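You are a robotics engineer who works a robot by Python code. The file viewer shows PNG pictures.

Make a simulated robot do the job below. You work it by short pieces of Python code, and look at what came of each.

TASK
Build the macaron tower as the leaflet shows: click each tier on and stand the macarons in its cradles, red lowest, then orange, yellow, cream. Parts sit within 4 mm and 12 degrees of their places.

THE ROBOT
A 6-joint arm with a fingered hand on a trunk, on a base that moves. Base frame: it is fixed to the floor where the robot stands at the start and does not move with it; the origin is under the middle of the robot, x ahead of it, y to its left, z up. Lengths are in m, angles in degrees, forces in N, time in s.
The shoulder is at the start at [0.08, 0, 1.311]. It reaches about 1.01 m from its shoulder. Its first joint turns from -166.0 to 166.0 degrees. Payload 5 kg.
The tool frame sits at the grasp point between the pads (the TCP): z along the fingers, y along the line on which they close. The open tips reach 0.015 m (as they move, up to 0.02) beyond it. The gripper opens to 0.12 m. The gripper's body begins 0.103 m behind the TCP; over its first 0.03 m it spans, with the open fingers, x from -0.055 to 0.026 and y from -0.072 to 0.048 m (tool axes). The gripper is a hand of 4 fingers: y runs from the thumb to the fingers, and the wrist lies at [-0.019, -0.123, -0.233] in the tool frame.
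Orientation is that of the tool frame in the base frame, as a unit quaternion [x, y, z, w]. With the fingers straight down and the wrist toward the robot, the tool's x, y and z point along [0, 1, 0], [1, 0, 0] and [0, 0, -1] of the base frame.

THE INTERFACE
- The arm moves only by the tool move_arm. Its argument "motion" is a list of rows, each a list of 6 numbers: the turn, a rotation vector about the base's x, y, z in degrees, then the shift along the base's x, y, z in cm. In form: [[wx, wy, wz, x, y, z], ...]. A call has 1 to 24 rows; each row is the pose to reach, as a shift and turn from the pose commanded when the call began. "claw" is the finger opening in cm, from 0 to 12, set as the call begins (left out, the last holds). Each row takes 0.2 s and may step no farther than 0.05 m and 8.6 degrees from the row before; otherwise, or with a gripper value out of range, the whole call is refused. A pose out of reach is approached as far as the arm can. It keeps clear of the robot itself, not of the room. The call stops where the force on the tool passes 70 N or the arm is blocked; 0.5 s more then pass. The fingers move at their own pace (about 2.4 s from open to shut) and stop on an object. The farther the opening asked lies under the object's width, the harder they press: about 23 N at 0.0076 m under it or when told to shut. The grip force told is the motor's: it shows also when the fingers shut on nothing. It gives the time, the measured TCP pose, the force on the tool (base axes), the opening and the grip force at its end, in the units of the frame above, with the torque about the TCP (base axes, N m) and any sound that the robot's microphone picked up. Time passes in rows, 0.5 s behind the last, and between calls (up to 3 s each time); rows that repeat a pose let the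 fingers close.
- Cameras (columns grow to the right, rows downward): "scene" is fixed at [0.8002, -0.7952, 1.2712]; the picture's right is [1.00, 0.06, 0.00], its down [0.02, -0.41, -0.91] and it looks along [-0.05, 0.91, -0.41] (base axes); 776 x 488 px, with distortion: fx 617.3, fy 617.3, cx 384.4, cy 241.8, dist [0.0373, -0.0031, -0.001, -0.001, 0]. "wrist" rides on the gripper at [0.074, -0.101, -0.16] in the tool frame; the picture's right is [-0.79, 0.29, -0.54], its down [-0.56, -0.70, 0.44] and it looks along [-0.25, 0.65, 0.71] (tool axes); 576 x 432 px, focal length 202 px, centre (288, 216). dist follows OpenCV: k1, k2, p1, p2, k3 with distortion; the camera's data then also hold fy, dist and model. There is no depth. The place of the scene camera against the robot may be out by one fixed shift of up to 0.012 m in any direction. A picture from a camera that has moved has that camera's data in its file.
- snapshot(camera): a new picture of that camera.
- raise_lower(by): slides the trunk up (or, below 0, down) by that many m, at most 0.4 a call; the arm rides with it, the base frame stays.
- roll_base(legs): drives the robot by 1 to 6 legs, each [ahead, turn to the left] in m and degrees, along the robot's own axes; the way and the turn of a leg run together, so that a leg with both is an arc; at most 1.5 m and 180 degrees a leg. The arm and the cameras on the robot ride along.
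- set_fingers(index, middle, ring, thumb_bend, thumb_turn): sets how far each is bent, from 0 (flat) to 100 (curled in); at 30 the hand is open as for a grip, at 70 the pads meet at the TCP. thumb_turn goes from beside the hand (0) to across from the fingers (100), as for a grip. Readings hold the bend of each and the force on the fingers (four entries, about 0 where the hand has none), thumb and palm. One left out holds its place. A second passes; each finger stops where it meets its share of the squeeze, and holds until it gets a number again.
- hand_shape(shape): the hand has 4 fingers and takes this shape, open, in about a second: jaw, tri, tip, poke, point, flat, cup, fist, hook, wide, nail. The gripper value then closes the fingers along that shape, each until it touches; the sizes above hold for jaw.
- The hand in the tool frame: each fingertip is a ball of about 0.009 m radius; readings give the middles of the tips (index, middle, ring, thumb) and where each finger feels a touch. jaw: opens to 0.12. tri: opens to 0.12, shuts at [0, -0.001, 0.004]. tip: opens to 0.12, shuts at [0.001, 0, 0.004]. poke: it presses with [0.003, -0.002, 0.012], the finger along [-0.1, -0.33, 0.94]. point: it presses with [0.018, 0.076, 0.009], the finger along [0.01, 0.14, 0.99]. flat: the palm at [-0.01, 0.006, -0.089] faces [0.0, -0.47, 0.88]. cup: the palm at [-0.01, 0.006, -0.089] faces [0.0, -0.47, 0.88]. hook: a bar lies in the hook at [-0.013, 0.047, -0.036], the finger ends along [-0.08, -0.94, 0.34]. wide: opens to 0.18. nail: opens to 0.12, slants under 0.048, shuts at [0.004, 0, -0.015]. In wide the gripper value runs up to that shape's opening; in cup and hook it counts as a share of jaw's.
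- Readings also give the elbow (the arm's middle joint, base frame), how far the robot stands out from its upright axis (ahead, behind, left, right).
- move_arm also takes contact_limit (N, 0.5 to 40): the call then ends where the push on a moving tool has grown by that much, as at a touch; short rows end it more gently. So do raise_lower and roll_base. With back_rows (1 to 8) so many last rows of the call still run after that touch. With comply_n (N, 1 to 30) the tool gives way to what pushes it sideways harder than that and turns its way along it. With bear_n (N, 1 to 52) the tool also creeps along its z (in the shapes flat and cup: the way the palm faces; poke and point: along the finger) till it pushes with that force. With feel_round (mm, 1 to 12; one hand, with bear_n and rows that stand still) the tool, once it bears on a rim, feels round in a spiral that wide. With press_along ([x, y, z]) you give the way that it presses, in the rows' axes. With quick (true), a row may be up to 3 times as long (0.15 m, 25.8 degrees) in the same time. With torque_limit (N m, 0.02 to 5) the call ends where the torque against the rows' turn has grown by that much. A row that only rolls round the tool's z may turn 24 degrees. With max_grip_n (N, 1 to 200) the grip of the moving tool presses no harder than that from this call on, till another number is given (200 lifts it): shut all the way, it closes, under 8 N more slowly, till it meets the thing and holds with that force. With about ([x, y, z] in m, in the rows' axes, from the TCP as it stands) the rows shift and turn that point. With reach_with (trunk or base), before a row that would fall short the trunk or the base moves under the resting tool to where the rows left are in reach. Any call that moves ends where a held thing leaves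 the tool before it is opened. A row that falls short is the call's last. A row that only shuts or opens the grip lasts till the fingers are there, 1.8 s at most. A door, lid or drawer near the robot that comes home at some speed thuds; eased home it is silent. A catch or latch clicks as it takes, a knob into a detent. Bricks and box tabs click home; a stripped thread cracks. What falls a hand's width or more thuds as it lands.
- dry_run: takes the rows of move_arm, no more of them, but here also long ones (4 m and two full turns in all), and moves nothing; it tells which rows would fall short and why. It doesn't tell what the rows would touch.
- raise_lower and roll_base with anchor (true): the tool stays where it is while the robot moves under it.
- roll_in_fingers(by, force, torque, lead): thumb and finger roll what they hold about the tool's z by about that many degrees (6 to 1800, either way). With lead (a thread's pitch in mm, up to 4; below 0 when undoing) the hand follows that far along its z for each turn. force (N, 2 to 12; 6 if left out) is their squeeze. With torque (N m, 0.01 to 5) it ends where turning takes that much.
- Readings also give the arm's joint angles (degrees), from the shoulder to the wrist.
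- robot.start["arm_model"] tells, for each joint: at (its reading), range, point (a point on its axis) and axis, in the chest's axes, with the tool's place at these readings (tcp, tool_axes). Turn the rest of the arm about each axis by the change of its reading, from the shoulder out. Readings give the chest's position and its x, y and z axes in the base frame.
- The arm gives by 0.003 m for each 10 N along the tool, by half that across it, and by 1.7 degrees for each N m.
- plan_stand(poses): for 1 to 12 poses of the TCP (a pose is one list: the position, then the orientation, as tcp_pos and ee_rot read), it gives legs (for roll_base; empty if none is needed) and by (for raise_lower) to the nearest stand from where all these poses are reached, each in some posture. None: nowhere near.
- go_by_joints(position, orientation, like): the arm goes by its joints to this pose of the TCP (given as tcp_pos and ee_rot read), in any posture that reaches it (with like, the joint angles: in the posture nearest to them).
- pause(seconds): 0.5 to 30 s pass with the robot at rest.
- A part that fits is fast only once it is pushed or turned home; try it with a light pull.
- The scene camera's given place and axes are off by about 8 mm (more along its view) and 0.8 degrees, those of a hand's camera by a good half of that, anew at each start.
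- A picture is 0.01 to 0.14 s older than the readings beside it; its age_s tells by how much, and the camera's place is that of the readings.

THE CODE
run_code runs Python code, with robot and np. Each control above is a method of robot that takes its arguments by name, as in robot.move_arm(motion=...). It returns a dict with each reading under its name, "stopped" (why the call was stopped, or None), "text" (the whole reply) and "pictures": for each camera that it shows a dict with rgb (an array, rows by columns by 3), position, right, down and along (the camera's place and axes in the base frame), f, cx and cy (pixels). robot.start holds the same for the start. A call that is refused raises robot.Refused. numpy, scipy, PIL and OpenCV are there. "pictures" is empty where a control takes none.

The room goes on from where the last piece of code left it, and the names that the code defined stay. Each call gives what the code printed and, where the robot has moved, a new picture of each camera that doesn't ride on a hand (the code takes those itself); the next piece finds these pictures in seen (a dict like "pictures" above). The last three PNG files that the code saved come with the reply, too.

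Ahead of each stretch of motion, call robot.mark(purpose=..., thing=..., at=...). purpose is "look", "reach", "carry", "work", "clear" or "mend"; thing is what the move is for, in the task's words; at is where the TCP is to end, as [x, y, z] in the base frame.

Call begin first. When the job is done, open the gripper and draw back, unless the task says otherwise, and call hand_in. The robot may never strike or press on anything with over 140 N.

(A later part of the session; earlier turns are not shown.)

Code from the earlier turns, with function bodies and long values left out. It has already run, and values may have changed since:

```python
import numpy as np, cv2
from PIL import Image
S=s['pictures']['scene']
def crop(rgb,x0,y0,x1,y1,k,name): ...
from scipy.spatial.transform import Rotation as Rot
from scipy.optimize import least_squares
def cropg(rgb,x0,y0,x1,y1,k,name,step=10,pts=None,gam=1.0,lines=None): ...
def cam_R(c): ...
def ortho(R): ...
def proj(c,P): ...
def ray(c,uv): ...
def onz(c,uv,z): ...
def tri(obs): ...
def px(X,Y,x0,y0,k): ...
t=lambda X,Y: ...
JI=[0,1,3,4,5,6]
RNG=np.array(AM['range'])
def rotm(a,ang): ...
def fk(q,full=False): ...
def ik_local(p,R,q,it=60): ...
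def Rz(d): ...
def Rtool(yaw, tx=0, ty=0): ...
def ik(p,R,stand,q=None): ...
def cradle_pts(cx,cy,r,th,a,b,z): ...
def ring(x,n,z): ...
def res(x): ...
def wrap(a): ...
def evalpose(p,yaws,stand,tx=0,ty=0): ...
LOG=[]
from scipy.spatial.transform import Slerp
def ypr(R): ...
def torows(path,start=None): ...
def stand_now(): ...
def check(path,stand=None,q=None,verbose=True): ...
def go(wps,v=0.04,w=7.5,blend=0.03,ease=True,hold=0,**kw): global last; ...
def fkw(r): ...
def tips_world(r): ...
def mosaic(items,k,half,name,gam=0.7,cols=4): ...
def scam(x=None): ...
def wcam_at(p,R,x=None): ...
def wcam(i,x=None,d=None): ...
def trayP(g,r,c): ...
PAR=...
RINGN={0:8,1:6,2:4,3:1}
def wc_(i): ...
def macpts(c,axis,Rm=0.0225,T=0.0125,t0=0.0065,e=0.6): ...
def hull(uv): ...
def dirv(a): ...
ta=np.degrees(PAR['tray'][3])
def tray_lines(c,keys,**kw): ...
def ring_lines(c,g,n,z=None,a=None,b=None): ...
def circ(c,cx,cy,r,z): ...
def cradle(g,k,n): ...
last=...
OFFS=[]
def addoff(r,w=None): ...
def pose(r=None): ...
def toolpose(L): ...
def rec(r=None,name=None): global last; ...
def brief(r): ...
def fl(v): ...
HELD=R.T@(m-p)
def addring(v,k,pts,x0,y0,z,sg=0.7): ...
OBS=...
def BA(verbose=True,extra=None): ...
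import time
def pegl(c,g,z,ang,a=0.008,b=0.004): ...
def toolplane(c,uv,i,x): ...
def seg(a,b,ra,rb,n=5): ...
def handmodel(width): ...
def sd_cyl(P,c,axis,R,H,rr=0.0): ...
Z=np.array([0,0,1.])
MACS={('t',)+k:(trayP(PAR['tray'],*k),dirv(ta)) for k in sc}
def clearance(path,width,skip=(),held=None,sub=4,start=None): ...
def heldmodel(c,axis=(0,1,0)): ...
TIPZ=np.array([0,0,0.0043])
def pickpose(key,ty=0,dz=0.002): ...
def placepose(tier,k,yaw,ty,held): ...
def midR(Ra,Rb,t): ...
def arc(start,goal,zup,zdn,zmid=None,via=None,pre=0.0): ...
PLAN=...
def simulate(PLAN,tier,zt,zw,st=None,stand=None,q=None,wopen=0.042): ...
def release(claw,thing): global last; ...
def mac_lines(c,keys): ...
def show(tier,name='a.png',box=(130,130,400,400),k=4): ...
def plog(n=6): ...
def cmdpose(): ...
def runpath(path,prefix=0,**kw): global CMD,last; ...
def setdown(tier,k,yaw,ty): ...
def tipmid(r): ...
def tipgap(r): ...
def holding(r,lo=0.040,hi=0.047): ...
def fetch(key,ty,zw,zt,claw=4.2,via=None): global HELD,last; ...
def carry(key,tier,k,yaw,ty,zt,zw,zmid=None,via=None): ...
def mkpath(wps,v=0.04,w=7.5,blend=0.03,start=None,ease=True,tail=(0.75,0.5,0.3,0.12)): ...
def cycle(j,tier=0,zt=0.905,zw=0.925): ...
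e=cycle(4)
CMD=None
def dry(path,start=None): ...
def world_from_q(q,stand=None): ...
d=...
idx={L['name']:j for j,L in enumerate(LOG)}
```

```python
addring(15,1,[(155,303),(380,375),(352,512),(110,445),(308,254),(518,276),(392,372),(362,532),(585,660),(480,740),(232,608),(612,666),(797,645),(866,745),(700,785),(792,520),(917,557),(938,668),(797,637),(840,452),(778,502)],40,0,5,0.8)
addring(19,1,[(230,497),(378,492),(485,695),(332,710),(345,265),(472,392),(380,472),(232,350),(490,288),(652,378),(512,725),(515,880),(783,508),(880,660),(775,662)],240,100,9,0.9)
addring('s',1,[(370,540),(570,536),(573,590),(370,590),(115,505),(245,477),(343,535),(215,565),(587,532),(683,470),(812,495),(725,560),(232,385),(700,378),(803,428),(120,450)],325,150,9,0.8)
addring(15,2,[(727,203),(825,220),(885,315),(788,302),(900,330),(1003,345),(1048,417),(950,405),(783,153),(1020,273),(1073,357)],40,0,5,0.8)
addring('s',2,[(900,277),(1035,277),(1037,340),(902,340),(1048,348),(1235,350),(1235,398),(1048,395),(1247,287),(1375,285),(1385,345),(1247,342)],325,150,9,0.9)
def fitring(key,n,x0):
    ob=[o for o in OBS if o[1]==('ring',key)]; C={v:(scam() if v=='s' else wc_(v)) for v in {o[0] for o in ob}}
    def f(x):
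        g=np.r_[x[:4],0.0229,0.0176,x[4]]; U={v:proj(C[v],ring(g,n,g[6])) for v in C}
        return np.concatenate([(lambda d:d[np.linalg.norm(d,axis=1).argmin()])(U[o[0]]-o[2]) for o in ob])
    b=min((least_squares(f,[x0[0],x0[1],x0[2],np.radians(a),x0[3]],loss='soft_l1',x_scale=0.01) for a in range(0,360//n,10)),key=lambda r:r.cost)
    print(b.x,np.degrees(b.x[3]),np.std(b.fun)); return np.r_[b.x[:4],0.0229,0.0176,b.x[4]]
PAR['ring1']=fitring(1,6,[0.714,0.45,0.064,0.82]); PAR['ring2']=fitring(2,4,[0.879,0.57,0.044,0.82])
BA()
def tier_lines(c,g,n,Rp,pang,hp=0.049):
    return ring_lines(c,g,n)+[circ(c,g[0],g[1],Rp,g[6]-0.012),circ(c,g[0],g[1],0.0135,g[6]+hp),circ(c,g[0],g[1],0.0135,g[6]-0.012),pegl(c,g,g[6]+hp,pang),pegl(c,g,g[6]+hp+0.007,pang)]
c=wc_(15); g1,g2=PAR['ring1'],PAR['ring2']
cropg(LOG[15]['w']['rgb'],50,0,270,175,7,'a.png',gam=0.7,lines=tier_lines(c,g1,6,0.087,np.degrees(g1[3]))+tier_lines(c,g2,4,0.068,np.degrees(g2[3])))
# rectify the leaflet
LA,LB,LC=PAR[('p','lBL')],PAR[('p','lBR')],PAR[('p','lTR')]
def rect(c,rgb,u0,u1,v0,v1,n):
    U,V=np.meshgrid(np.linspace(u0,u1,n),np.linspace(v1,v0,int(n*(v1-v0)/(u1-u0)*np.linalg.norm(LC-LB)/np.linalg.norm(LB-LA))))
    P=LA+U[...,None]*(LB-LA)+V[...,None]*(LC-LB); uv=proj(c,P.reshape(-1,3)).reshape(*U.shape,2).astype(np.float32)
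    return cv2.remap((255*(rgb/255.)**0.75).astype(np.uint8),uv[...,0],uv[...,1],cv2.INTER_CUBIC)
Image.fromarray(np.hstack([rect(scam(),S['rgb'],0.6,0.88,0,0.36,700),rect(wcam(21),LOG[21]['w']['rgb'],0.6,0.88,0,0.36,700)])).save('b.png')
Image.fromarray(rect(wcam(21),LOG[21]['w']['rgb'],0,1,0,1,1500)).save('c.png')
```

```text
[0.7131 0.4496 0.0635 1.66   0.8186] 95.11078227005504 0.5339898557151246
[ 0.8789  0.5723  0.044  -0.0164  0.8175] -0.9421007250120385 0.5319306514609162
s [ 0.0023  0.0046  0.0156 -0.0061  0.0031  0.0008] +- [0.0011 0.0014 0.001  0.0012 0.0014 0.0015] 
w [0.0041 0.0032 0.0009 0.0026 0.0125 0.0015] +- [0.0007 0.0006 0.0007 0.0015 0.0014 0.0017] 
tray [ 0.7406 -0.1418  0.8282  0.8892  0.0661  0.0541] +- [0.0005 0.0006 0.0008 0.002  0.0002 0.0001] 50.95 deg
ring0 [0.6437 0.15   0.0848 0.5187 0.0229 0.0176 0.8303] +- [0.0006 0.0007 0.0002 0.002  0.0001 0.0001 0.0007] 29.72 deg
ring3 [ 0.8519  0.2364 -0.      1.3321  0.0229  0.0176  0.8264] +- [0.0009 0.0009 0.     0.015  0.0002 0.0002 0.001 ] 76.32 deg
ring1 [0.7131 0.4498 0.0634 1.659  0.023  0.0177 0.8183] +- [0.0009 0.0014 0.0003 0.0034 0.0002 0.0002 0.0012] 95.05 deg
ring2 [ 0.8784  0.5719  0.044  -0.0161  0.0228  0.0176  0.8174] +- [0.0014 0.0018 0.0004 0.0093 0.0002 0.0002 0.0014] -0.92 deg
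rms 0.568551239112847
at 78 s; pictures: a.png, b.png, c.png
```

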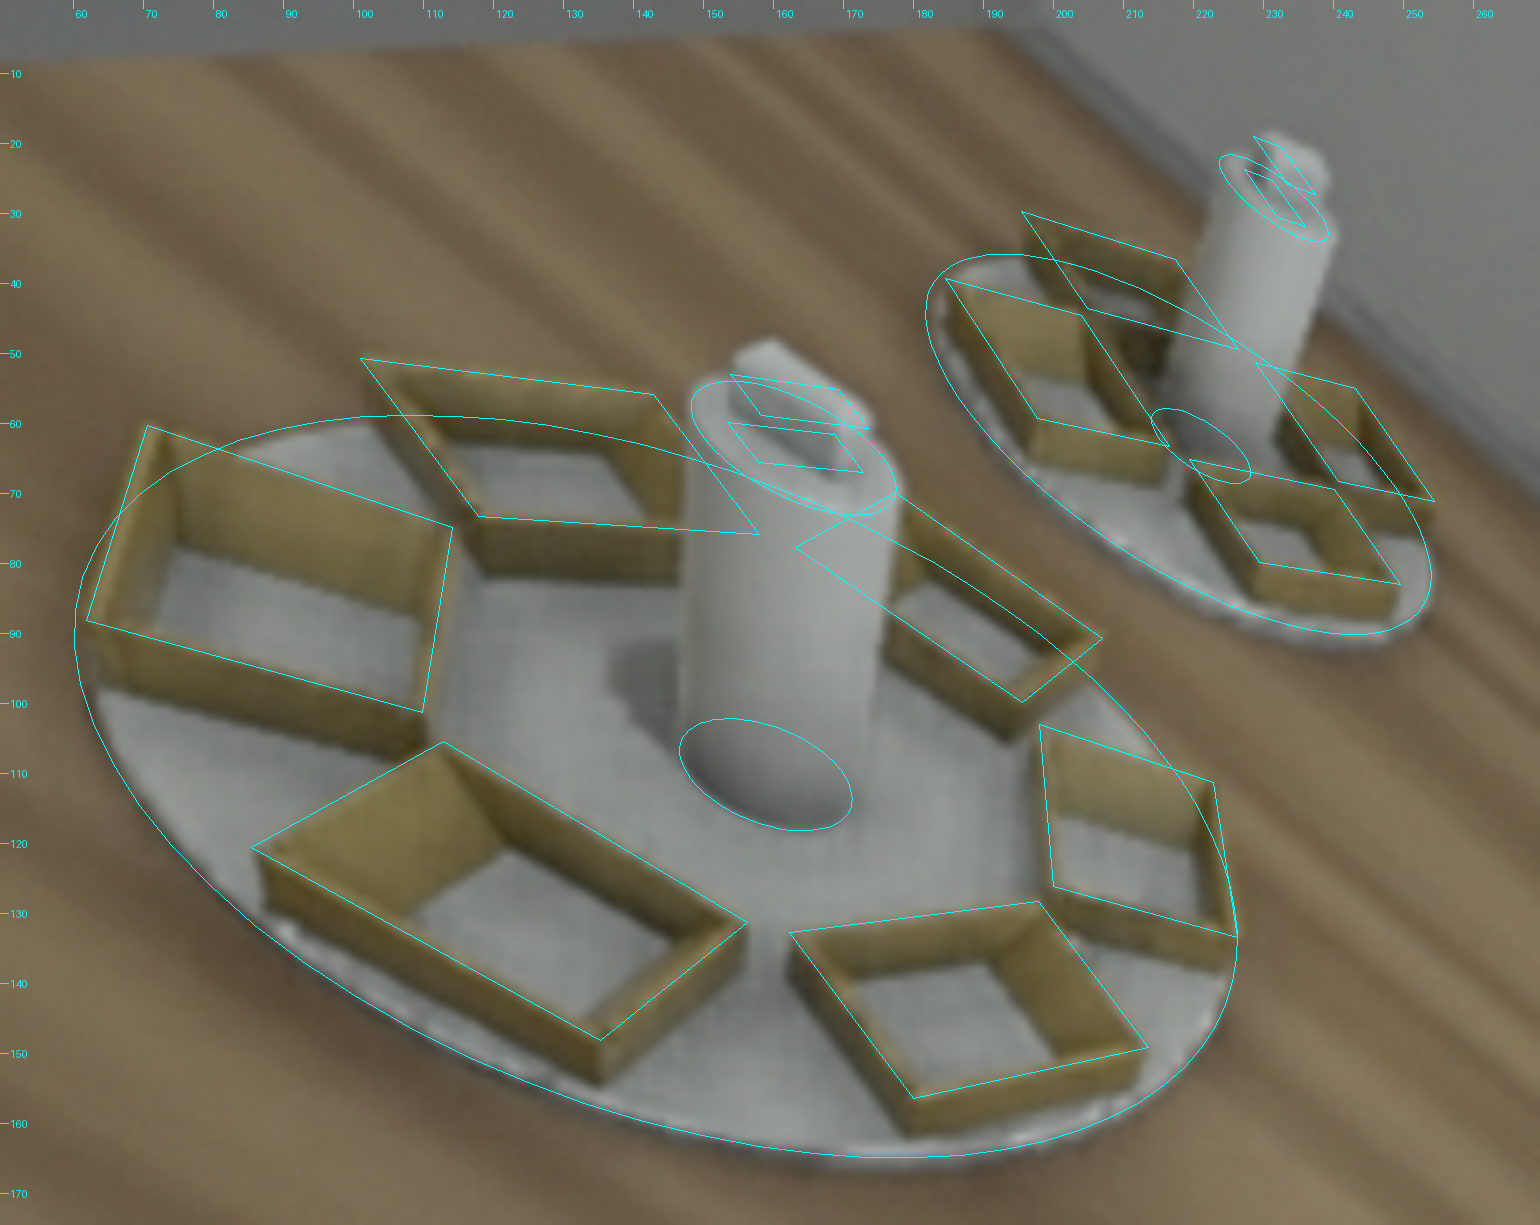

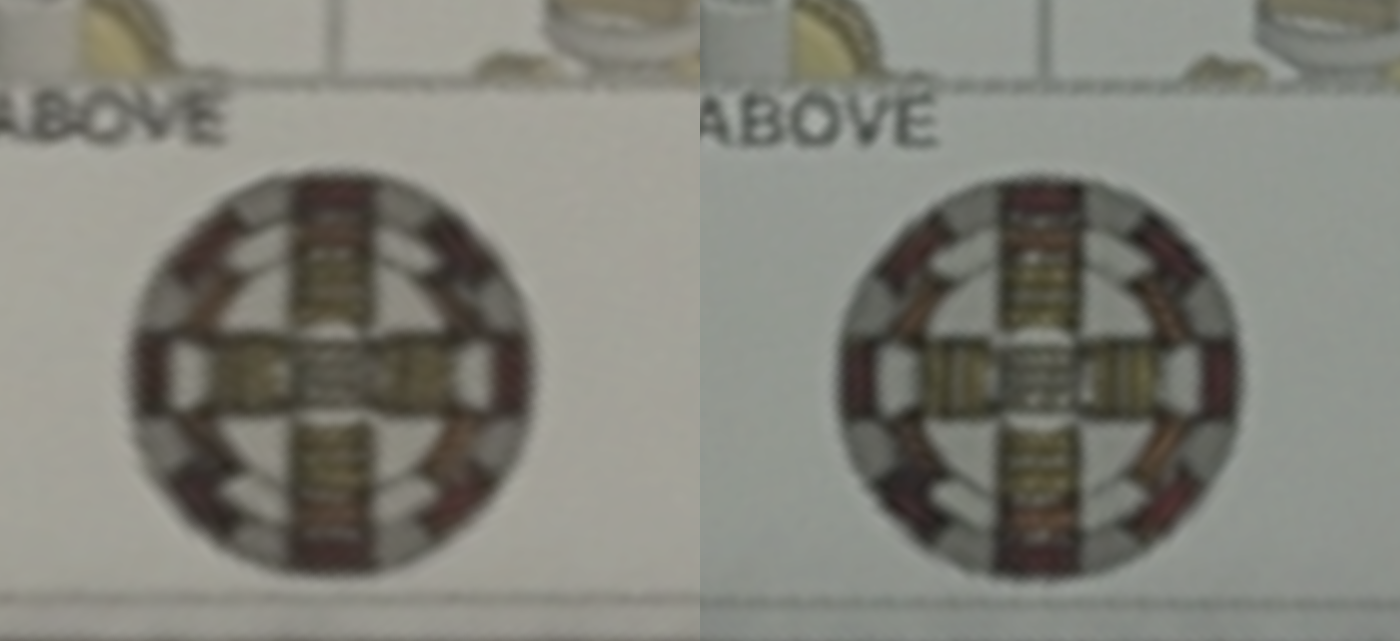

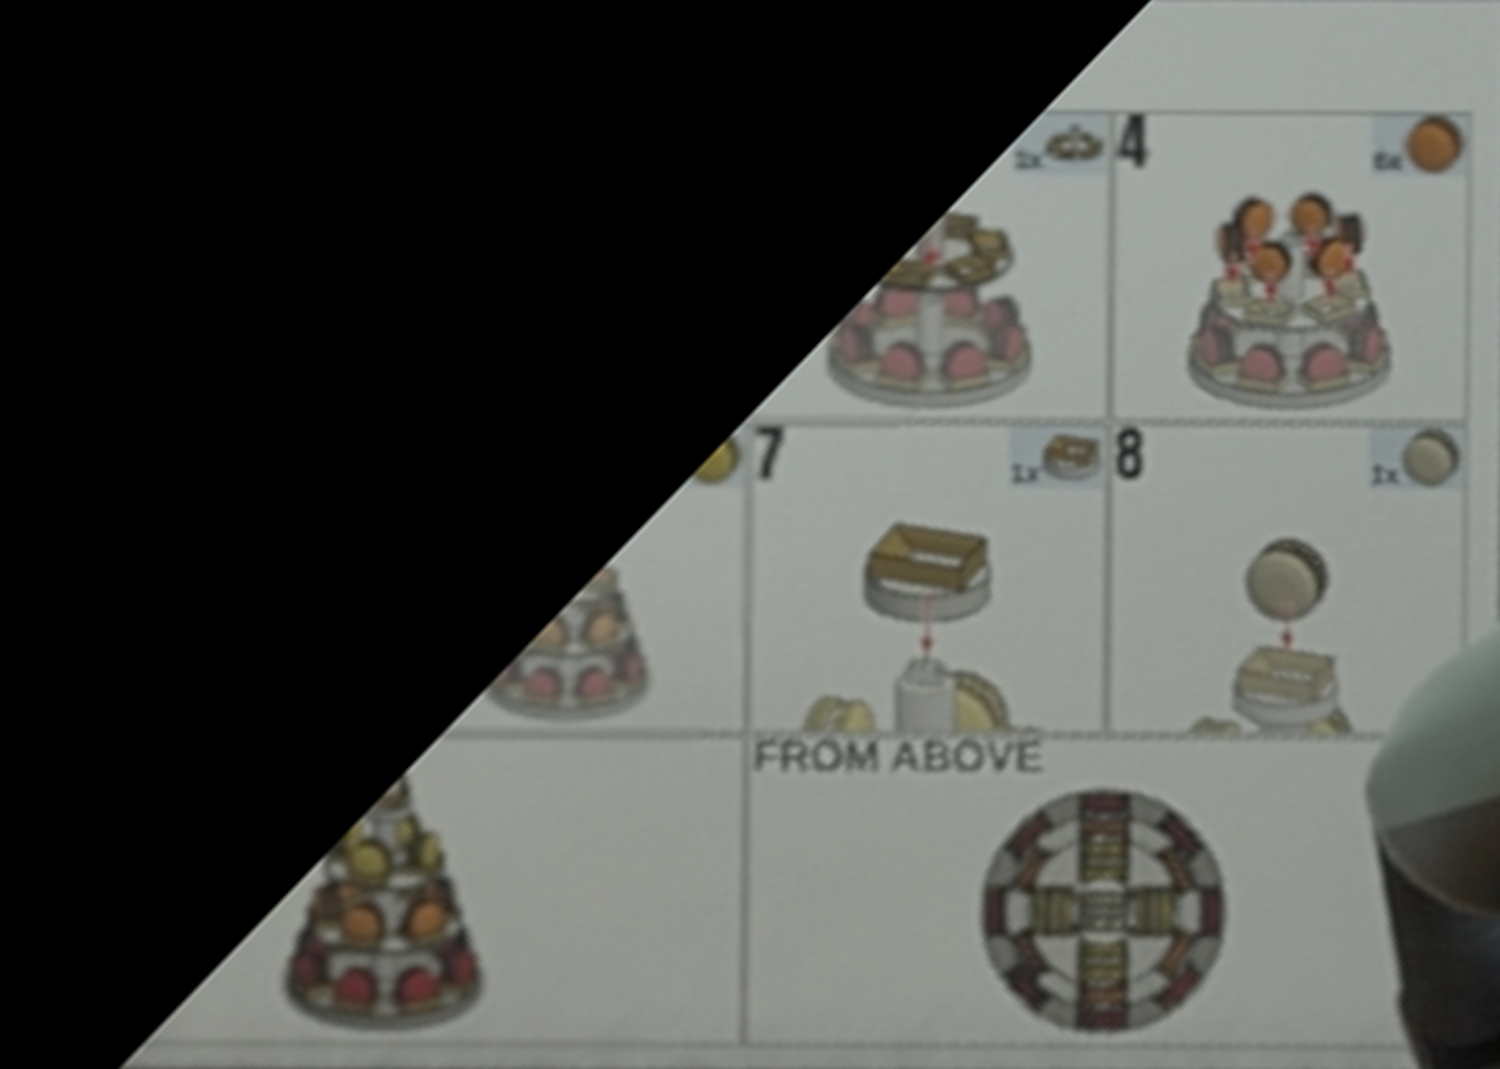

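```python
PAR['ring1'][3]-=np.radians(60); PAR['ring2'][3]+=np.radians(90)
g=PAR['ring0']; TOW={0:g.copy()}
TOW[1]=np.array([g[0],g[1],0.0634,g[3],0.0229,0.0176,0.896]); TOW[2]=np.array([g[0],g[1],0.044,g[3],0.0229,0.0176,0.962]); TOW[3]=np.array([g[0],g[1],0,g[3],0.0229,0.0176,1.036])
def static_clear(tier,yawrel,tx,ty,width,dz=0.003,nb=True):
    g=TOW[tier]; n=RINGN[tier]; c,a=cradle(g,0,n); cen=c+[0,0,g[6]+0.0105]; R=Rtool(a+yawrel,tx,ty)
    H=handmodel(width); P=cen+[0,0,dz]-R@TIPZ+H[:,:3]@R.T; best={}
    for up in np.arange(0,0.06,0.005):
        Q=P+[0,0,up]; D={}
        D['post']=(sd_cyl(Q,np.r_[g[:2],g[6]],Z,0.0137,0.05)-H[:,3]).min()
        d=np.abs((Q-np.r_[g[:2],g[6]+0.05])@Rz(a))-[0.004,0.008,0.007]; D['peg']=(np.linalg.norm(np.maximum(d,0),axis=1)+np.minimum(d.max(1),0)-H[:,3]).min()
        d=np.abs((Q-np.r_[c[:2],g[6]-0.006])@Rz(a))-[0.0176,0.0229,0.006]; D['cradle']=(np.linalg.norm(np.maximum(d,0),axis=1)-H[:,3]).min()
        for k in (1,-1):
            c2,a2=cradle(g,k,n); D['nb%+d'%k]=(sd_cyl(Q,c2+[0,0,g[6]+0.0105],dirv(a2),0.0225,0.0135,0.007)-H[:,3]).min()
        for k,v in D.items(): best[k]=min(best.get(k,9),v)
    return {k:round(float(v)*1e3,1) for k,v in best.items()}
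for yr,name in ((0,'thumb in'),(180,'fingers in')):
    for ty in (15,0,-15,-25,-35): print('T2 face',name,ty,static_clear(1,yr,0,ty,0.036))
for tier in (1,2):
  for yr,name in ((-90,'curl in'),(90,'curl out')):
    for ty in (15,0,-10,-20): print('T%d rim'%(tier+1),name,ty,static_clear(tier,yr,0,ty,0.053))
```

```text
T2 face thumb in 15 {'post': 1.2, 'peg': 8.0, 'cradle': 7.3, 'nb+1': 25.6, 'nb-1': 20.2}
T2 face thumb in 0 {'post': -0.6, 'peg': 7.8, 'cradle': 7.3, 'nb+1': 25.5, 'nb-1': 25.5}
T2 face thumb in -15 {'post': 1.2, 'peg': 8.0, 'cradle': 7.3, 'nb+1': 23.6, 'nb-1': 25.6}
T2 face thumb in -25 {'post': 3.7, 'peg': 10.5, 'cradle': 7.3, 'nb+1': 19.6, 'nb-1': 25.6}
T2 face thumb in -35 {'post': 5.2, 'peg': 12.4, 'cradle': 7.3, 'nb+1': 14.0, 'nb-1': 25.6}
T2 face fingers in 15 {'post': -1.3, 'peg': 5.7, 'cradle': 7.3, 'nb+1': 4.9, 'nb-1': 25.9}
T2 face fingers in 0 {'post': -0.3, 'peg': 5.6, 'cradle': 7.3, 'nb+1': 17.2, 'nb-1': 25.2}
T2 face fingers in -15 {'post': 4.1, 'peg': 10.1, 'cradle': 7.3, 'nb+1': 25.9, 'nb-1': 19.7}
T2 face fingers in -25 {'post': 4.8, 'peg': 12.8, 'cradle': 7.3, 'nb+1': 25.9, 'nb-1': 14.2}
T2 face fingers in -35 {'post': 6.4, 'peg': 13.7, 'cradle': 7.3, 'nb+1': 25.8, 'nb-1': 7.5}
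T2 rim curl in 15 {'post': -5.3, 'peg': 2.3, 'cradle': 9.3, 'nb+1': 3.2, 'nb-1': 5.2}
T2 rim curl in 0 {'post': 9.7, 'peg': 14.4, 'cradle': 9.3, 'nb+1': 5.0, 'nb-1': 5.7}
T2 rim curl in -10 {'post': 19.6, 'peg': 23.7, 'cradle': 9.3, 'nb+1': 5.2, 'nb-1': 5.6}
T2 rim curl in -20 {'post': 29.2, 'peg': 33.6, 'cradle': 9.3, 'nb+1': 5.3, 'nb-1': 5.6}
T2 rim curl out 15 {'post': 49.6, 'peg': 56.1, 'cradle': 9.3, 'nb+1': 5.6, 'nb-1': 5.3}
T2 rim curl out 0 {'post': 45.8, 'peg': 49.1, 'cradle': 9.3, 'nb+1': 4.3, 'nb-1': 5.0}
T2 rim curl out -10 {'post': 38.1, 'peg': 40.2, 'cradle': 9.3, 'nb+1': 2.4, 'nb-1': 4.1}
T2 rim curl out -20 {'post': 30.6, 'peg': 31.3, 'cradle': 9.3, 'nb+1': -0.0, 'nb-1': 2.3}
T3 rim curl in 15 {'post': -9.0, 'peg': -11.5, 'cradle': 9.3, 'nb+1': 10.7, 'nb-1': 7.6}
T3 rim curl in 0 {'post': 0.2, 'peg': -2.8, 'cradle': 9.3, 'nb+1': 12.2, 'nb-1': 12.6}
T3 rim curl in -10 {'post': 7.5, 'peg': 6.6, 'cradle': 9.3, 'nb+1': 12.2, 'nb-1': 12.6}
T3 rim curl in -20 {'post': 15.2, 'peg': 16.2, 'cradle': 9.3, 'nb+1': 12.3, 'nb-1': 12.6}
T3 rim curl out 15 {'post': 33.5, 'peg': 39.2, 'cradle': 9.3, 'nb+1': 12.6, 'nb-1': 12.3}
T3 rim curl out 0 {'post': 32.0, 'peg': 35.5, 'cradle': 9.3, 'nb+1': 11.8, 'nb-1': 12.2}
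T3 rim curl out -10 {'post': 26.0, 'peg': 29.3, 'cradle': 9.3, 'nb+1': 9.7, 'nb-1': 11.5}
T3 rim curl out -20 {'post': 18.1, 'peg': 25.0, 'cradle': 9.3, 'nb+1': 6.4, 'nb-1': 9.6}
at 78 s; pictures: none, as the robot has not moved
```

```python
import re
qn=np.array(last['joint angles'])
for q1 in (-120,-100,-85,-75,-68,-62,-56,-45,-20,10):
    qs=[np.array([qn[0]+(q1-qn[0])*t,10,0,115,0,-80,0]) for t in np.linspace(0,1,6)]+[np.array([q1,q2,0,130,0,-80,0]) for q2 in range(-6,-42,-2)]
    d=dry([world_from_q(q) for q in qs]); m_=re.search(r'row (\d+)',d.get('would fall short','') or '')
    print(q1,'ok' if not m_ else ('limit q2',qs[int(m_.group(1))-1][1],d['would fall short'].split('(')[1][:60]))
def marg(q,e):
    if e>1e-3: return -e*300
    m=min((q-RNG[:,0])[JI].min(),(RNG[:,1]-q)[JI].min(),q[3]-12)
    return min(m,q[1]-(-17 if q[0]>-68 else -38))
def best_of(opts,stand):
    b=(-99,None)
    for name,poses in opts:
        q=None;m=99
        for p,R in poses:
            q,e,_=ik(p,R,stand,q); m=min(m,marg(q,e))
        if m>b[0]: b=(round(float(m),1),name)
    return b
def two(p,R,up): return [(np.array(p,float),R),(np.array(p,float)+[0,0,up],R)]
def cr(t,k): c,a=cradle(TOW[t],k,RINGN[t]); return c+[0,0,TOW[t][6]+0.017]
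def trp(k): return trayP(PAR['tray'],*k)+[0,0,0.006]
def O(p,specs,up): return [(s,two(p,Rtool(*s),up)) for s in specs]
PH={'red':[O(cr(0,3),[(-15.3,0,0),(-15.3,0,8)],.08),O(cr(0,4),[(29.7,0,0)],.08),O(cr(0,5),[(74.7,0,0),(74.7,0,-10)],.08)]+[O(trp(k),[(ta,0,-15),(ta,0,-25)],.06) for k in [(2,4),(0,4)]],
 'orange':[O([0.713,0.45,0.86],[(45,0,0),(60,0,0)],.1),O(np.r_[TOW[0][:2],0.935],[(39.7,0,0),(54.7,0,0)],.04),O(cr(1,0),[(29.7,0,-25)],.07),O(cr(1,1),[(89.7,0,-25)],.07),O(cr(1,2),[(149.7,0,-30),(-30.3,0,-20),(59.7,0,-5)],.07),O(cr(1,3),[(29.7,0,-25)],.07),O(cr(1,4),[(89.7,0,-25)],.07),O(cr(1,5),[(-30.3,0,25),(59.7,0,0)],.07)]+[O(trp(k),[(ta,0,-15),(ta,0,-25)],.06) for k in [(2,3),(1,4),(3,1),(1,1)]],
 'T3pick':[O([0.8784,0.5719,0.86],[(60,0,0),(75,0,0),(45,0,0)],.03)],
 'yellow':[O(np.r_[TOW[0][:2],1.0],[(0,0,0),(15,0,0)],.04),O(cr(2,0),[(119.7,0,-15),(-60.3,0,-10)],.07),O(cr(2,1),[(29.7,0,-15)],.07),O(cr(2,2),[(119.7,0,-15),(-60.3,0,12)],.07),O(cr(2,3),[(29.7,0,0)],.07),O(cr(3,0),[(29.7,0,0)],.05)]+[O(trp(k),[(ta-90,0,-15),(ta-90,0,10)],.06) for k in [(2,2),(3,0),(0,0)]]+[O(trp((1,2)),[(ta,0,-25)],.06),O([0.852,0.236,0.815],[(45,0,0),(76,0,0)],.05)]}
ZS={'red':[1.43],'orange':[1.43,1.48],'T3pick':[1.2,1.3],'yellow':[1.5,1.55]}
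def arcstand(a,t):
    x,y,h,_=stand_now(); th=np.radians(t); ch=a if abs(t)<1e-6 else 2*a/th*np.sin(th/2); return (x+ch*np.cos(np.radians(h+t/2)),y+ch*np.sin(np.radians(h+t/2)),h+t)
t0=time.time()
for a,t in [(0,-45),(0,-60),(-0.08,0),(-0.13,0),(-0.06,-50),(-0.1,-50),(0,-80)]:
    s3=arcstand(a,t); print('LEG',a,t,np.round(s3,3))
    for ph in PH:
        for z in ZS[ph]: print('   ',ph,z,[best_of(o,(*s3,z))[0] for o in PH[ph]])
print(time.time()-t0)
```

```text
-120 ('limit q2', np.int64(-24), "row 16: the arm would meet the robot's body; short by 0.024 ")
-100 ok
-85 ok
-75 ok
-68 ok
-62 ok
-56 ('limit q2', np.int64(-24), "row 16: the arm would meet the robot's body; short by 0.007 ")
-45 ('limit q2', np.int64(-20), "row 14: the arm would meet the robot's body; short by 0.011 ")
-20 ('limit q2', np.int64(-18), "row 13: the arm would meet the robot's body; short by 0.021 ")
10 ('limit q2', np.int64(-18), "row 13: the arm would meet the robot's body; short by 0.019 ")
LEG 0 -45 [  0.257  -0.012 -50.601]
    red 1.43 [14.7, 6.8, 6.4, 44.4, 37.9]
    orange 1.43 [36.5, 14.2, 21.2, 15.0, 8.0, 6.7, 1.9, 13.4, 38.8, 40.5, 32.9, 23.4]
    orange 1.48 [43.9, 20.0, 28.8, 20.8, 13.9, 13.0, 0.1, 19.0, 42.1, 40.4, 32.9, 23.2]
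    T3pick 1.2 [13.6]
    T3pick 1.3 [-4.6]
    yellow 1.5 [13.7, 1.1, 14.0, -6.3, 10.9, 5.3, 36.8, 27.7, 15.1, 25.1, 48.3]
    yellow 1.55 [19.6, 7.1, 19.8, 3.5, 16.7, 10.2, 31.1, 34.7, 15.0, 25.4, 33.4]
LEG 0 -60 [  0.257  -0.012 -65.601]
    red 1.43 [15.9, 9.0, 16.8, 46.8, 39.6]
    orange 1.43 [38.4, 17.2, 22.1, 18.0, 10.9, 9.2, 11.1, 15.5, 40.8, 42.6, 35.5, 25.3]
    orange 1.48 [45.7, 22.8, 29.6, 23.7, 16.6, 15.3, 17.2, 22.2, 42.3, 42.5, 35.5, 25.2]
    T3pick 1.2 [-4.3]
    T3pick 1.3 [-10.0]
    yellow 1.5 [16.2, 2.3, 16.9, -4.3, 13.8, 8.5, 37.8, 44.6, 30.6, 27.1, 42.0]
    yellow 1.55 [22.4, 8.2, 22.5, 4.4, 19.5, 13.1, 32.5, 49.8, 37.4, 27.5, 24.1]
LEG -0.08 0 [ 0.177 -0.005 -5.601]
    red 1.43 [1.8, -5.4, 8.2, 24.6, 39.6]
    orange 1.43 [35.5, 14.7, 16.4, 11.4, 6.6, -1.9, 9.1, 10.9, 46.3, 34.5, 41.2, 31.5]
    orange 1.48 [40.3, 12.6, 14.6, 9.6, 4.4, -3.6, 7.2, 18.1, 33.5, 14.7, 41.6, 33.2]
    T3pick 1.2 [20.6]
    T3pick 1.3 [-2.7]
    yellow 1.5 [10.0, -5.9, 7.9, -6.2, 10.8, 8.6, 37.7, 34.9, 22.0, 35.3, 39.9]
    yellow 1.55 [7.4, 2.8, 5.9, 3.8, 8.8, 10.4, 35.4, 31.5, 21.9, 36.2, 20.4]
LEG -0.13 0 [ 0.128  0.    -5.601]
    red 1.43 [6.5, 1.8, 14.1, -8.5, 13.7]
    orange 1.43 [38.6, 18.6, 21.7, 17.8, 13.2, 4.0, 12.9, 12.9, 25.5, -11.1, 44.5, 35.4]
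    orange 1.48 [44.5, 19.3, 20.1, 16.0, 11.0, 2.2, 14.3, 19.6, -11.2, -10.8, 39.8, 40.6]
    T3pick 1.2 [-6.4]
    T3pick 1.3 [-12.0]
    yellow 1.5 [15.9, -2.4, 13.4, 0.9, 17.6, 11.6, 32.4, 38.6, 29.1, 37.2, 17.1]
    yellow 1.55 [13.4, 4.3, 11.4, 7.6, 15.6, 16.9, -13.8, 33.1, 29.3, 15.4, -8.6]
LEG -0.06 -50 [  0.207   0.017 -55.601]
    red 1.43 [16.0, 11.0, 9.2, 28.4, 44.5]
    orange 1.43 [38.2, 17.8, 25.2, 20.4, 13.1, 8.9, 9.7, 17.6, 46.2, 38.7, 41.7, 32.0]
    orange 1.48 [45.6, 25.1, 32.7, 26.0, 18.7, 15.0, 7.8, 23.7, 35.7, 22.6, 41.7, 32.1]
    T3pick 1.2 [-4.5]
    T3pick 1.3 [-10.2]
    yellow 1.5 [17.7, 0.2, 17.0, -10.2, 17.4, 11.1, 37.9, 34.0, 22.6, 34.0, 34.2]
    yellow 1.55 [23.4, 5.9, 22.5, 1.6, 22.9, 15.7, 34.8, 33.2, 22.6, 34.8, 4.4]
LEG -0.1 -50 [  0.174   0.037 -55.601]
    red 1.43 [17.3, 14.2, 13.4, -11.5, 28.6]
    orange 1.43 [39.2, 20.7, 27.4, 23.5, 16.6, 10.7, 14.3, 21.1, 34.3, 18.3, 45.5, 34.9]
    orange 1.48 [46.6, 27.3, 35.2, 29.6, 22.0, 16.7, 12.5, 27.0, 14.2, -13.8, 42.1, 37.7]
    T3pick 1.2 [-7.6]
    T3pick 1.3 [-13.3]
    yellow 1.5 [20.5, 0.0, 19.1, -2.4, 16.4, 11.8, 37.9, 37.2, 27.3, 40.1, 21.3]
    yellow 1.55 [26.1, 5.4, 24.6, 5.4, 14.4, 19.5, 17.4, 36.6, 27.5, 26.8, -7.2]
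LEG 0 -80 [  0.257  -0.012 -85.601]
    red 1.43 [17.5, 12.0, 20.5, 38.1, 43.2]
    orange 1.43 [32.0, 19.0, 23.8, 22.0, 14.7, 12.1, 15.0, 19.2, 50.3, 46.4, 50.3, 42.4]
    orange 1.48 [32.0, 26.9, 31.1, 27.6, 20.2, 18.1, 20.8, 25.2, 42.9, 35.1, 56.0, 44.8]
    T3pick 1.2 [-10.6]
    T3pick 1.3 [-16.3]
    yellow 1.5 [18.6, 3.4, 19.7, -2.9, 17.9, 11.7, 52.2, 46.1, 33.1, 51.7, 31.8]
    yellow 1.55 [25.6, 9.2, 25.8, 4.8, 23.4, 17.1, 38.9, 46.0, 37.6, 47.5, -13.1]
23.72426438331604
at 78 s; pictures: scene
```

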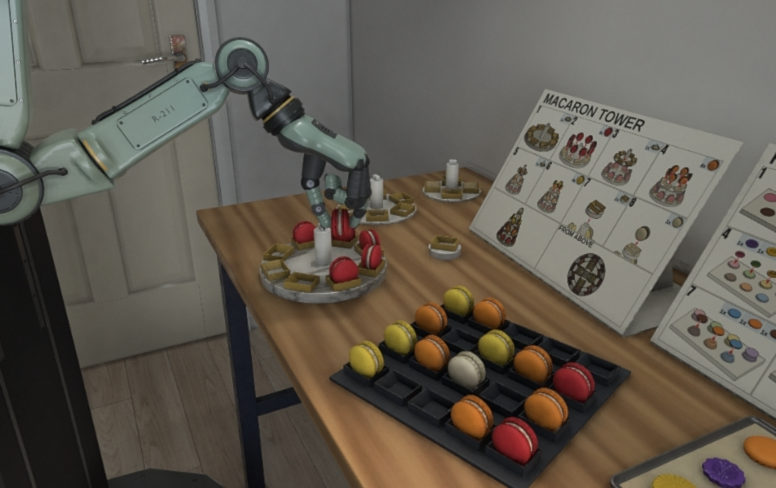

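```python
g_,R_,cen,a=placepose(0,3,-15,0,HELD)
robot.mark(purpose='carry',thing='red macaron',at=fl(g_))
r=robot.roll_base(legs=[[0.0,-58]],anchor=True); last=r; print(r['text'])
OFFS_old=list(OFFS); 
pf,_=fkw(r); print('tcp-fk',np.array(r['tcp_pos'])-pf)
s,w=rec(r,'turned'); plog(2)
i=len(LOG)-1;c=wcam(i)
cropg(w['rgb'],100,130,420,432,4,'a.png',gam=0.7,step=20,lines=mac_lines(c,[q for q in MACS if q[0]=='c'])+ring_lines(c,TOW[0],8))
```

```text
time_s: 86.7
tcp_pos: [0.6819, 0.0895, 0.9209]
ee_rot: [0.701, 0.713, -0.01, 0.028]
force: [-0.1, -0.2, -1.2]
torque: [-0.02, -0.01, -0.01]
gripper_width: 0.024
gripper_force: 4.0
shape: tip
bend: [61.0, 98.0, 100.0, 62.0, 100.0]
finger forces: [3.5, 0.1, 0.1, 0.0, 3.5, 0.0]
fingertips: [[0.0015, 0.021, 0.0049], [-0.0111, -0.0024, -0.0651], [-0.0333, -0.0062, -0.0741], [0.0, -0.0218, 0.0031]]
touch: [[0.0007, 0.0141, 0.005], -, -, [-0.0004, -0.0145, 0.0032]]
joint angles: [-96.2, -6.2, 0.0, 125.3, -21.0, -86.4, 25.3]
elbow: [0.2866, -0.087, 1.0224]
trunk travel left (down, up): [-0.709, 0.131]
robot x, y, heading: [0.2561, -0.0104, -64.0]
stands out: [0.296, 0.296, 0.482, 0.338]
chest position: [0.2566, -0.0126, 1.4311]
chest axes: [[0.4372, -0.8993, 0.0], [0.8993, 0.4372, 0.0], [0.0, 0.0, 1.0]]
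tcp-fk [-0.0006 -0.0002 -0.0019]
27 over 0 3   est [0.6813 0.0932 0.9229] fk [0.6807 0.0937 0.9221] | cam-fk [ 2.3  0.6 -0.1] tcp-fk [ 1.2 -0.6  1.4] [ 1.32 -1.41 -3.03] [ 1.34 -1.38 -3.12] [-31.3, -16.6, 0.0, 134.3, -17.3, -83.0, 20.0]
28 turned     est [0.6831 0.0891 0.9236] fk [0.6825 0.0897 0.9228] | cam-fk [ 0.1  1.2 -1.6] tcp-fk [-0.6 -0.2 -1.9] [ 0.95 -1.28 -3.11] [ 0.88 -1.3  -3.08] [-96.2, -6.2, 0.0, 125.3, -21.0, -86.4, 25.3]
at 87 s; pictures: scene, a.png
```

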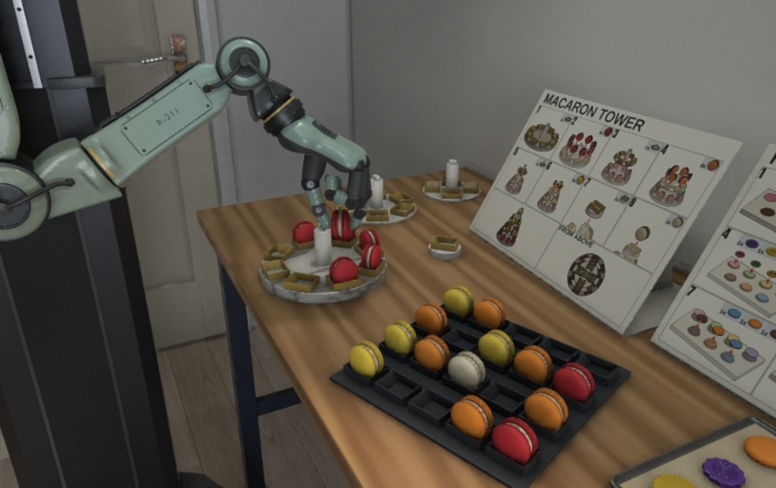

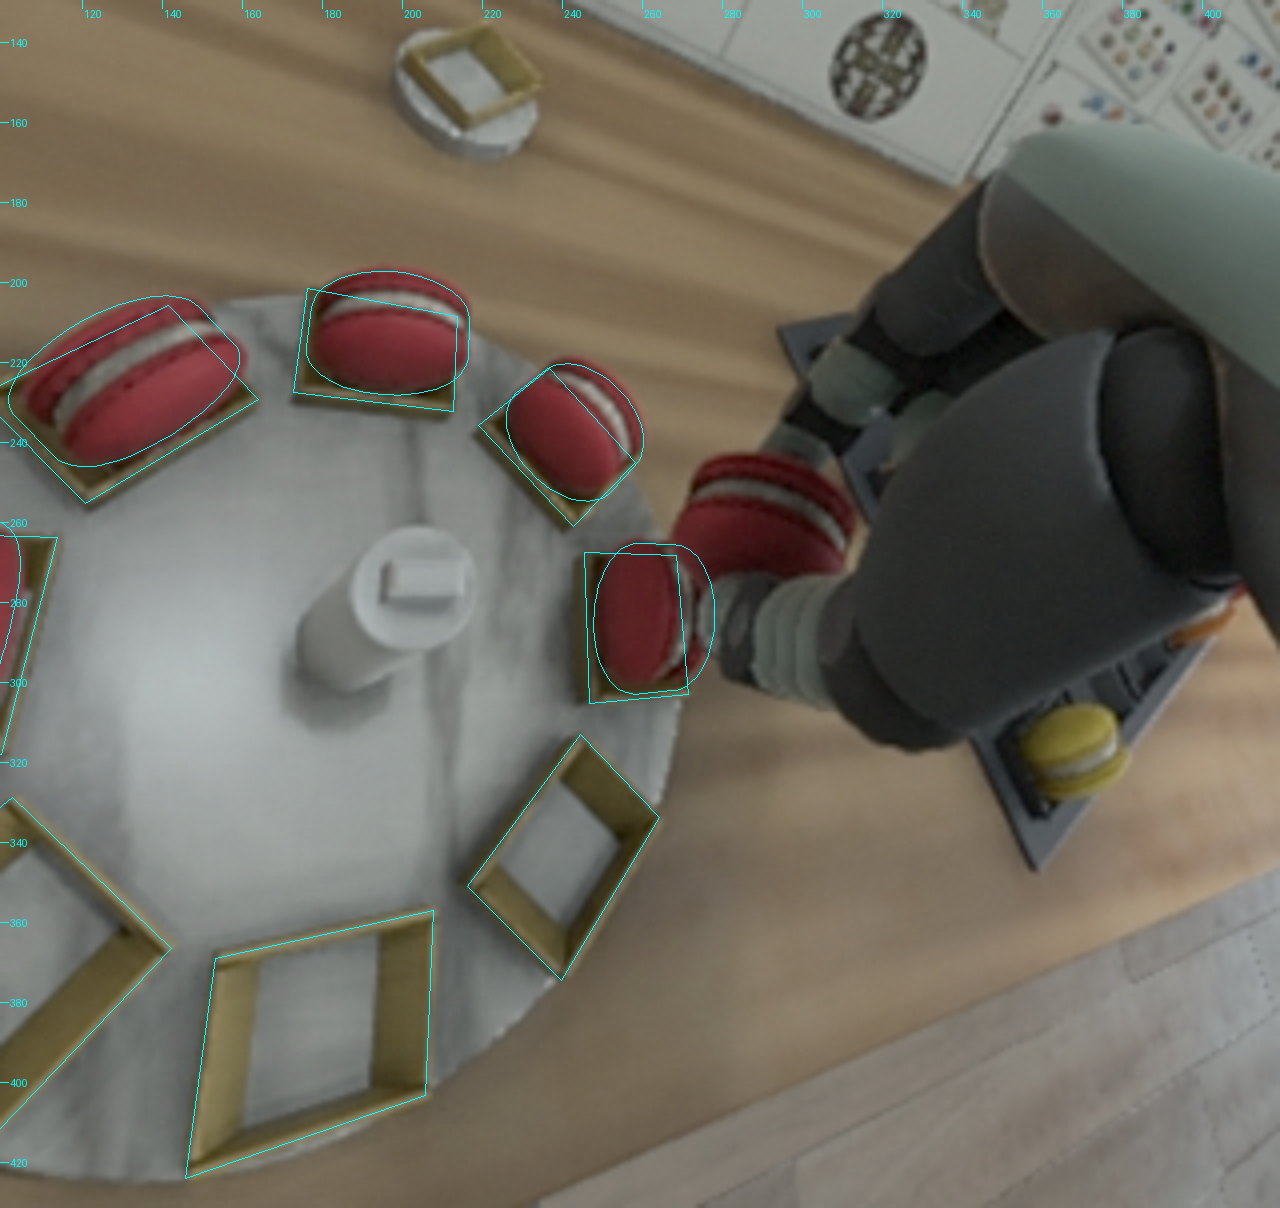

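```python
mo=np.mean([o[1] for o in OFFS_old],0); print('old mean off',mo)
# freeze the poses of earlier pictures
for L in LOG[:28]:
    if 'tp' not in L:
        sv=OFFS; OFFS=OFFS_old; L['tp']=toolpose(L); OFFS=sv
_toolpose=toolpose
def toolpose(L): return L['tp'] if 'tp' in L else _toolpose(L)
pf,_=fkw(last); OFFS=OFFS[-2:]+[(pf,mo)]*3
def runpath(path,prefix=0,**kw):
    global last,CMD
    m=check(path,verbose=False); assert m[2]<0.002,('unreachable',m)
    rows=[[0.]*6]*prefix+[[float(x) for x in row] for row in torows(path,cmdpose())]; assert len(rows)<=24,len(rows)
    d=robot.dry_run(motion=rows); assert not d.get('would fall short'),d['text']
    r=robot.move_arm(motion=rows,**kw); last=r; addoff(r); brief(r); p,R=pose()
    short='out of reach' in r['text']
    CMD=None if (r['stopped'] or short) else (0.6*p+0.4*path[-1][0],midR(R,path[-1][1],0.4))
    assert not short
    return r
CMD=None
g_,R_,cen,a=placepose(0,3,-15,0,HELD)
path=mkpath([(np.r_[g_[:2],0.93],R_),(g_+[0,0,0.017],R_)],blend=0.02); check(path); print(clearance(path,0.0245,held=heldmodel(HELD),skip=['pl0']))
r=runpath(path); rec(r,'over 0 3'); assert holding(r); HELD[1]=tipmid(r)[1]+0.0003
print((pose()[0]-g_)*1e3); plog(1); show(0,'a.png',(60,60,460,400),3)
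```

```text
old mean off [ 0.0006 -0.0006  0.001 ]
rows 9 margin 10.0 elbow z 1.022 err 0.0000 max dq 8.5 q [-126.   -9.  118.  -36.  -97.   68.]
[('peg0', 17.3), (('c', 0, 2), 20.8), ('post0', 22.0)]
Traceback (most recent call last):
  File "code34", line 23, in <module>
    r=runpath(path); rec(r,'over 0 3'); assert holding(r); HELD[1]=tipmid(r)[1]+0.0003
  File "code34", line 14, in runpath
    d=robot.dry_run(motion=rows); assert not d.get('would fall short'),d['text']
                                         ^^^^^^^^^^^^^^^^^^^^^^^^^^^^^
AssertionError: would fall short: row 5, 6, 7, 8, 9 (row 5: the arm would meet the robot's body; short by 0.004 m and 0.0 degrees; no clear posture reaches the last pose from here; it does with the base -0.1 m ahead and 0.0 to the left; it does with the tool turned by [4.0, 14.0, 0.0] degrees about the base axes; with reach_with the robot looks for a place from which the rows are in reach)
fingertips at the last pose, as now bent (base frame): [[0.582, 0.168, 0.856], [0.556, 0.163, 0.926], [0.548, 0.142, 0.935], [0.541, 0.178, 0.858]]
at 87 s; pictures: scene
```

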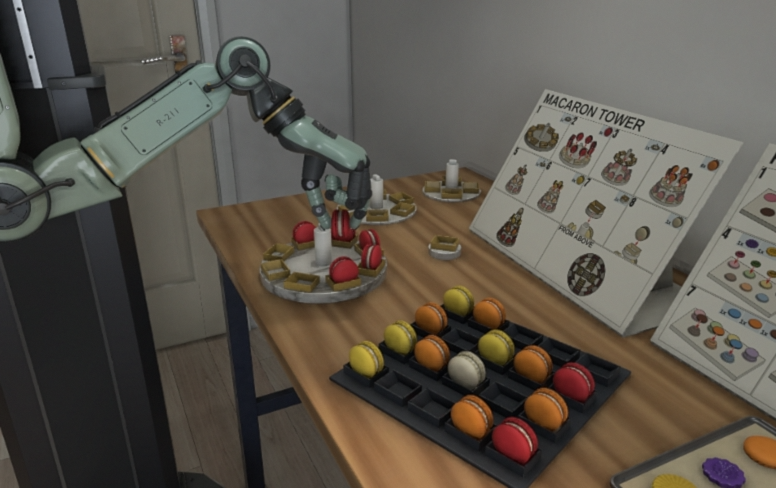

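```python
for ty in (8,12,16,20):
    g_,R_,cen,a=placepose(0,3,-15,ty,HELD)
    path=mkpath([(np.r_[g_[:2],0.93],R_),(g_,R_)],blend=0.02); check(path); print(ty,clearance(path,0.0245,held=heldmodel(HELD),skip=['pl0']),dry(path).get('would fall short'))
for k,yaw,ty in ((4,30,0),(4,30,8),(5,75,-8)):
    g_,R_,cen,a=placepose(0,k,yaw,ty,HELD)
    path=mkpath([(np.r_[g_[:2],0.93],R_),(g_,R_)],blend=0.02); check(path); print(k,ty,dry(path).get('would fall short'))
```

```text
rows 9 margin 16.7 elbow z 1.022 err 0.0000 max dq 10.3 q [-124.  -14.  118.  -34.  -87.   75.]
8 [('peg0', 17.4), (('c', 0, 2), 18.3), ('post0', 19.4)] None
rows 9 margin 15.4 elbow z 1.023 err 0.0000 max dq 11.3 q [-123.  -17.  120.  -33.  -82.   77.]
12 [('peg0', 17.5), (('c', 0, 2), 18.5), ('post0', 19.3)] None
rows 9 margin 14.4 elbow z 1.023 err 0.0000 max dq 12.3 q [-122.  -19.  120.  -32.  -77.   79.]
16 [('peg0', 17.6), (('c', 0, 2), 18.5), ('post0', 19.4)] None
rows 9 margin 13.6 elbow z 1.023 err 0.0000 max dq 13.2 q [-121.  -21.  121.  -31.  -72.   81.]
20 [('peg0', 17.7), (('c', 0, 2), 18.3), ('post0', 19.7)] None
rows 9 margin 10.0 elbow z 1.023 err 0.0000 max dq 5.8 q [-96. -23. 126.  -2. -66.   3.]
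4 0 None
rows 9 margin 10.5 elbow z 1.023 err 0.0000 max dq 7.9 q [-88. -23. 125.  11. -66.  -5.]
4 8 None
rows 15 margin 15.8 elbow z 1.022 err 0.0000 max dq 9.3 q [-72. -13. 118.  31. -83. -67.]
5 -8 None
at 87 s; pictures: scene
```

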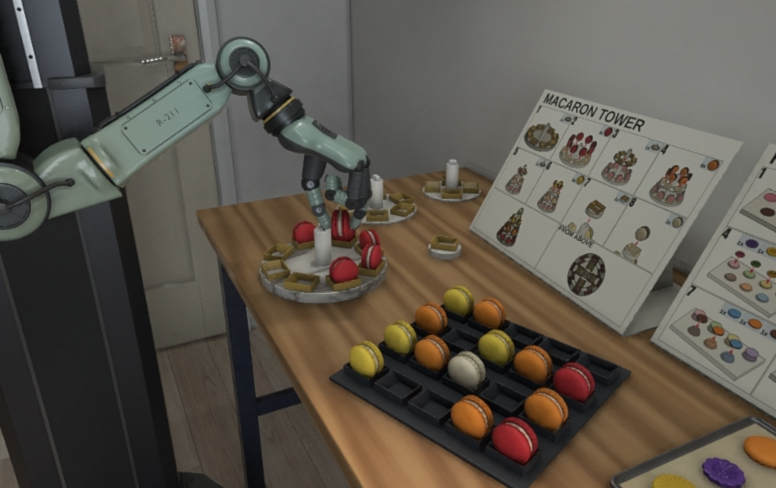

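```python
g_,R_,cen,a=placepose(0,3,-15,14,HELD)
robot.mark(purpose='carry',thing='red macaron',at=fl(g_))
path=mkpath([(np.r_[g_[:2],0.93],R_),(g_+[0,0,0.017],R_)],blend=0.02)
r=runpath(path); rec(r,'over 0 3'); assert holding(r); HELD[1]=tipmid(r)[1]+0.0003
print((pose()[0]-g_)*1e3); plog(1); show(0,'a.png',(100,100,400,380),5)
```

```text
t=88.9 stop None p [0.5609 0.1724 0.8606] ypr [-15.2   0.1  14. ] F [0.7, -0.4, -0.6] w 0.024 ff [3.4, 0.0, 0.1, 0.0, 3.6, 0.0] cz 1.4311
   > touch: [[0.0013, 0.0139, 0.0051], -, -, [-0.0003, -0.0142, 0.0029]]
[-0.5712  1.0103 15.7341]
29 over 0 3   est [0.5612 0.1725 0.8604] fk [0.5607 0.1726 0.8609] | cam-fk [ 2.2  0.4 -1.1] tcp-fk [-0.1 -0.2 -0.6] [-15.19   0.14  14.11] [-15.15   0.04  13.99] [-122.9, -17.5, 0.0, 122.6, -32.0, -82.1, 76.6]
at 89 s; pictures: scene, a.png
```

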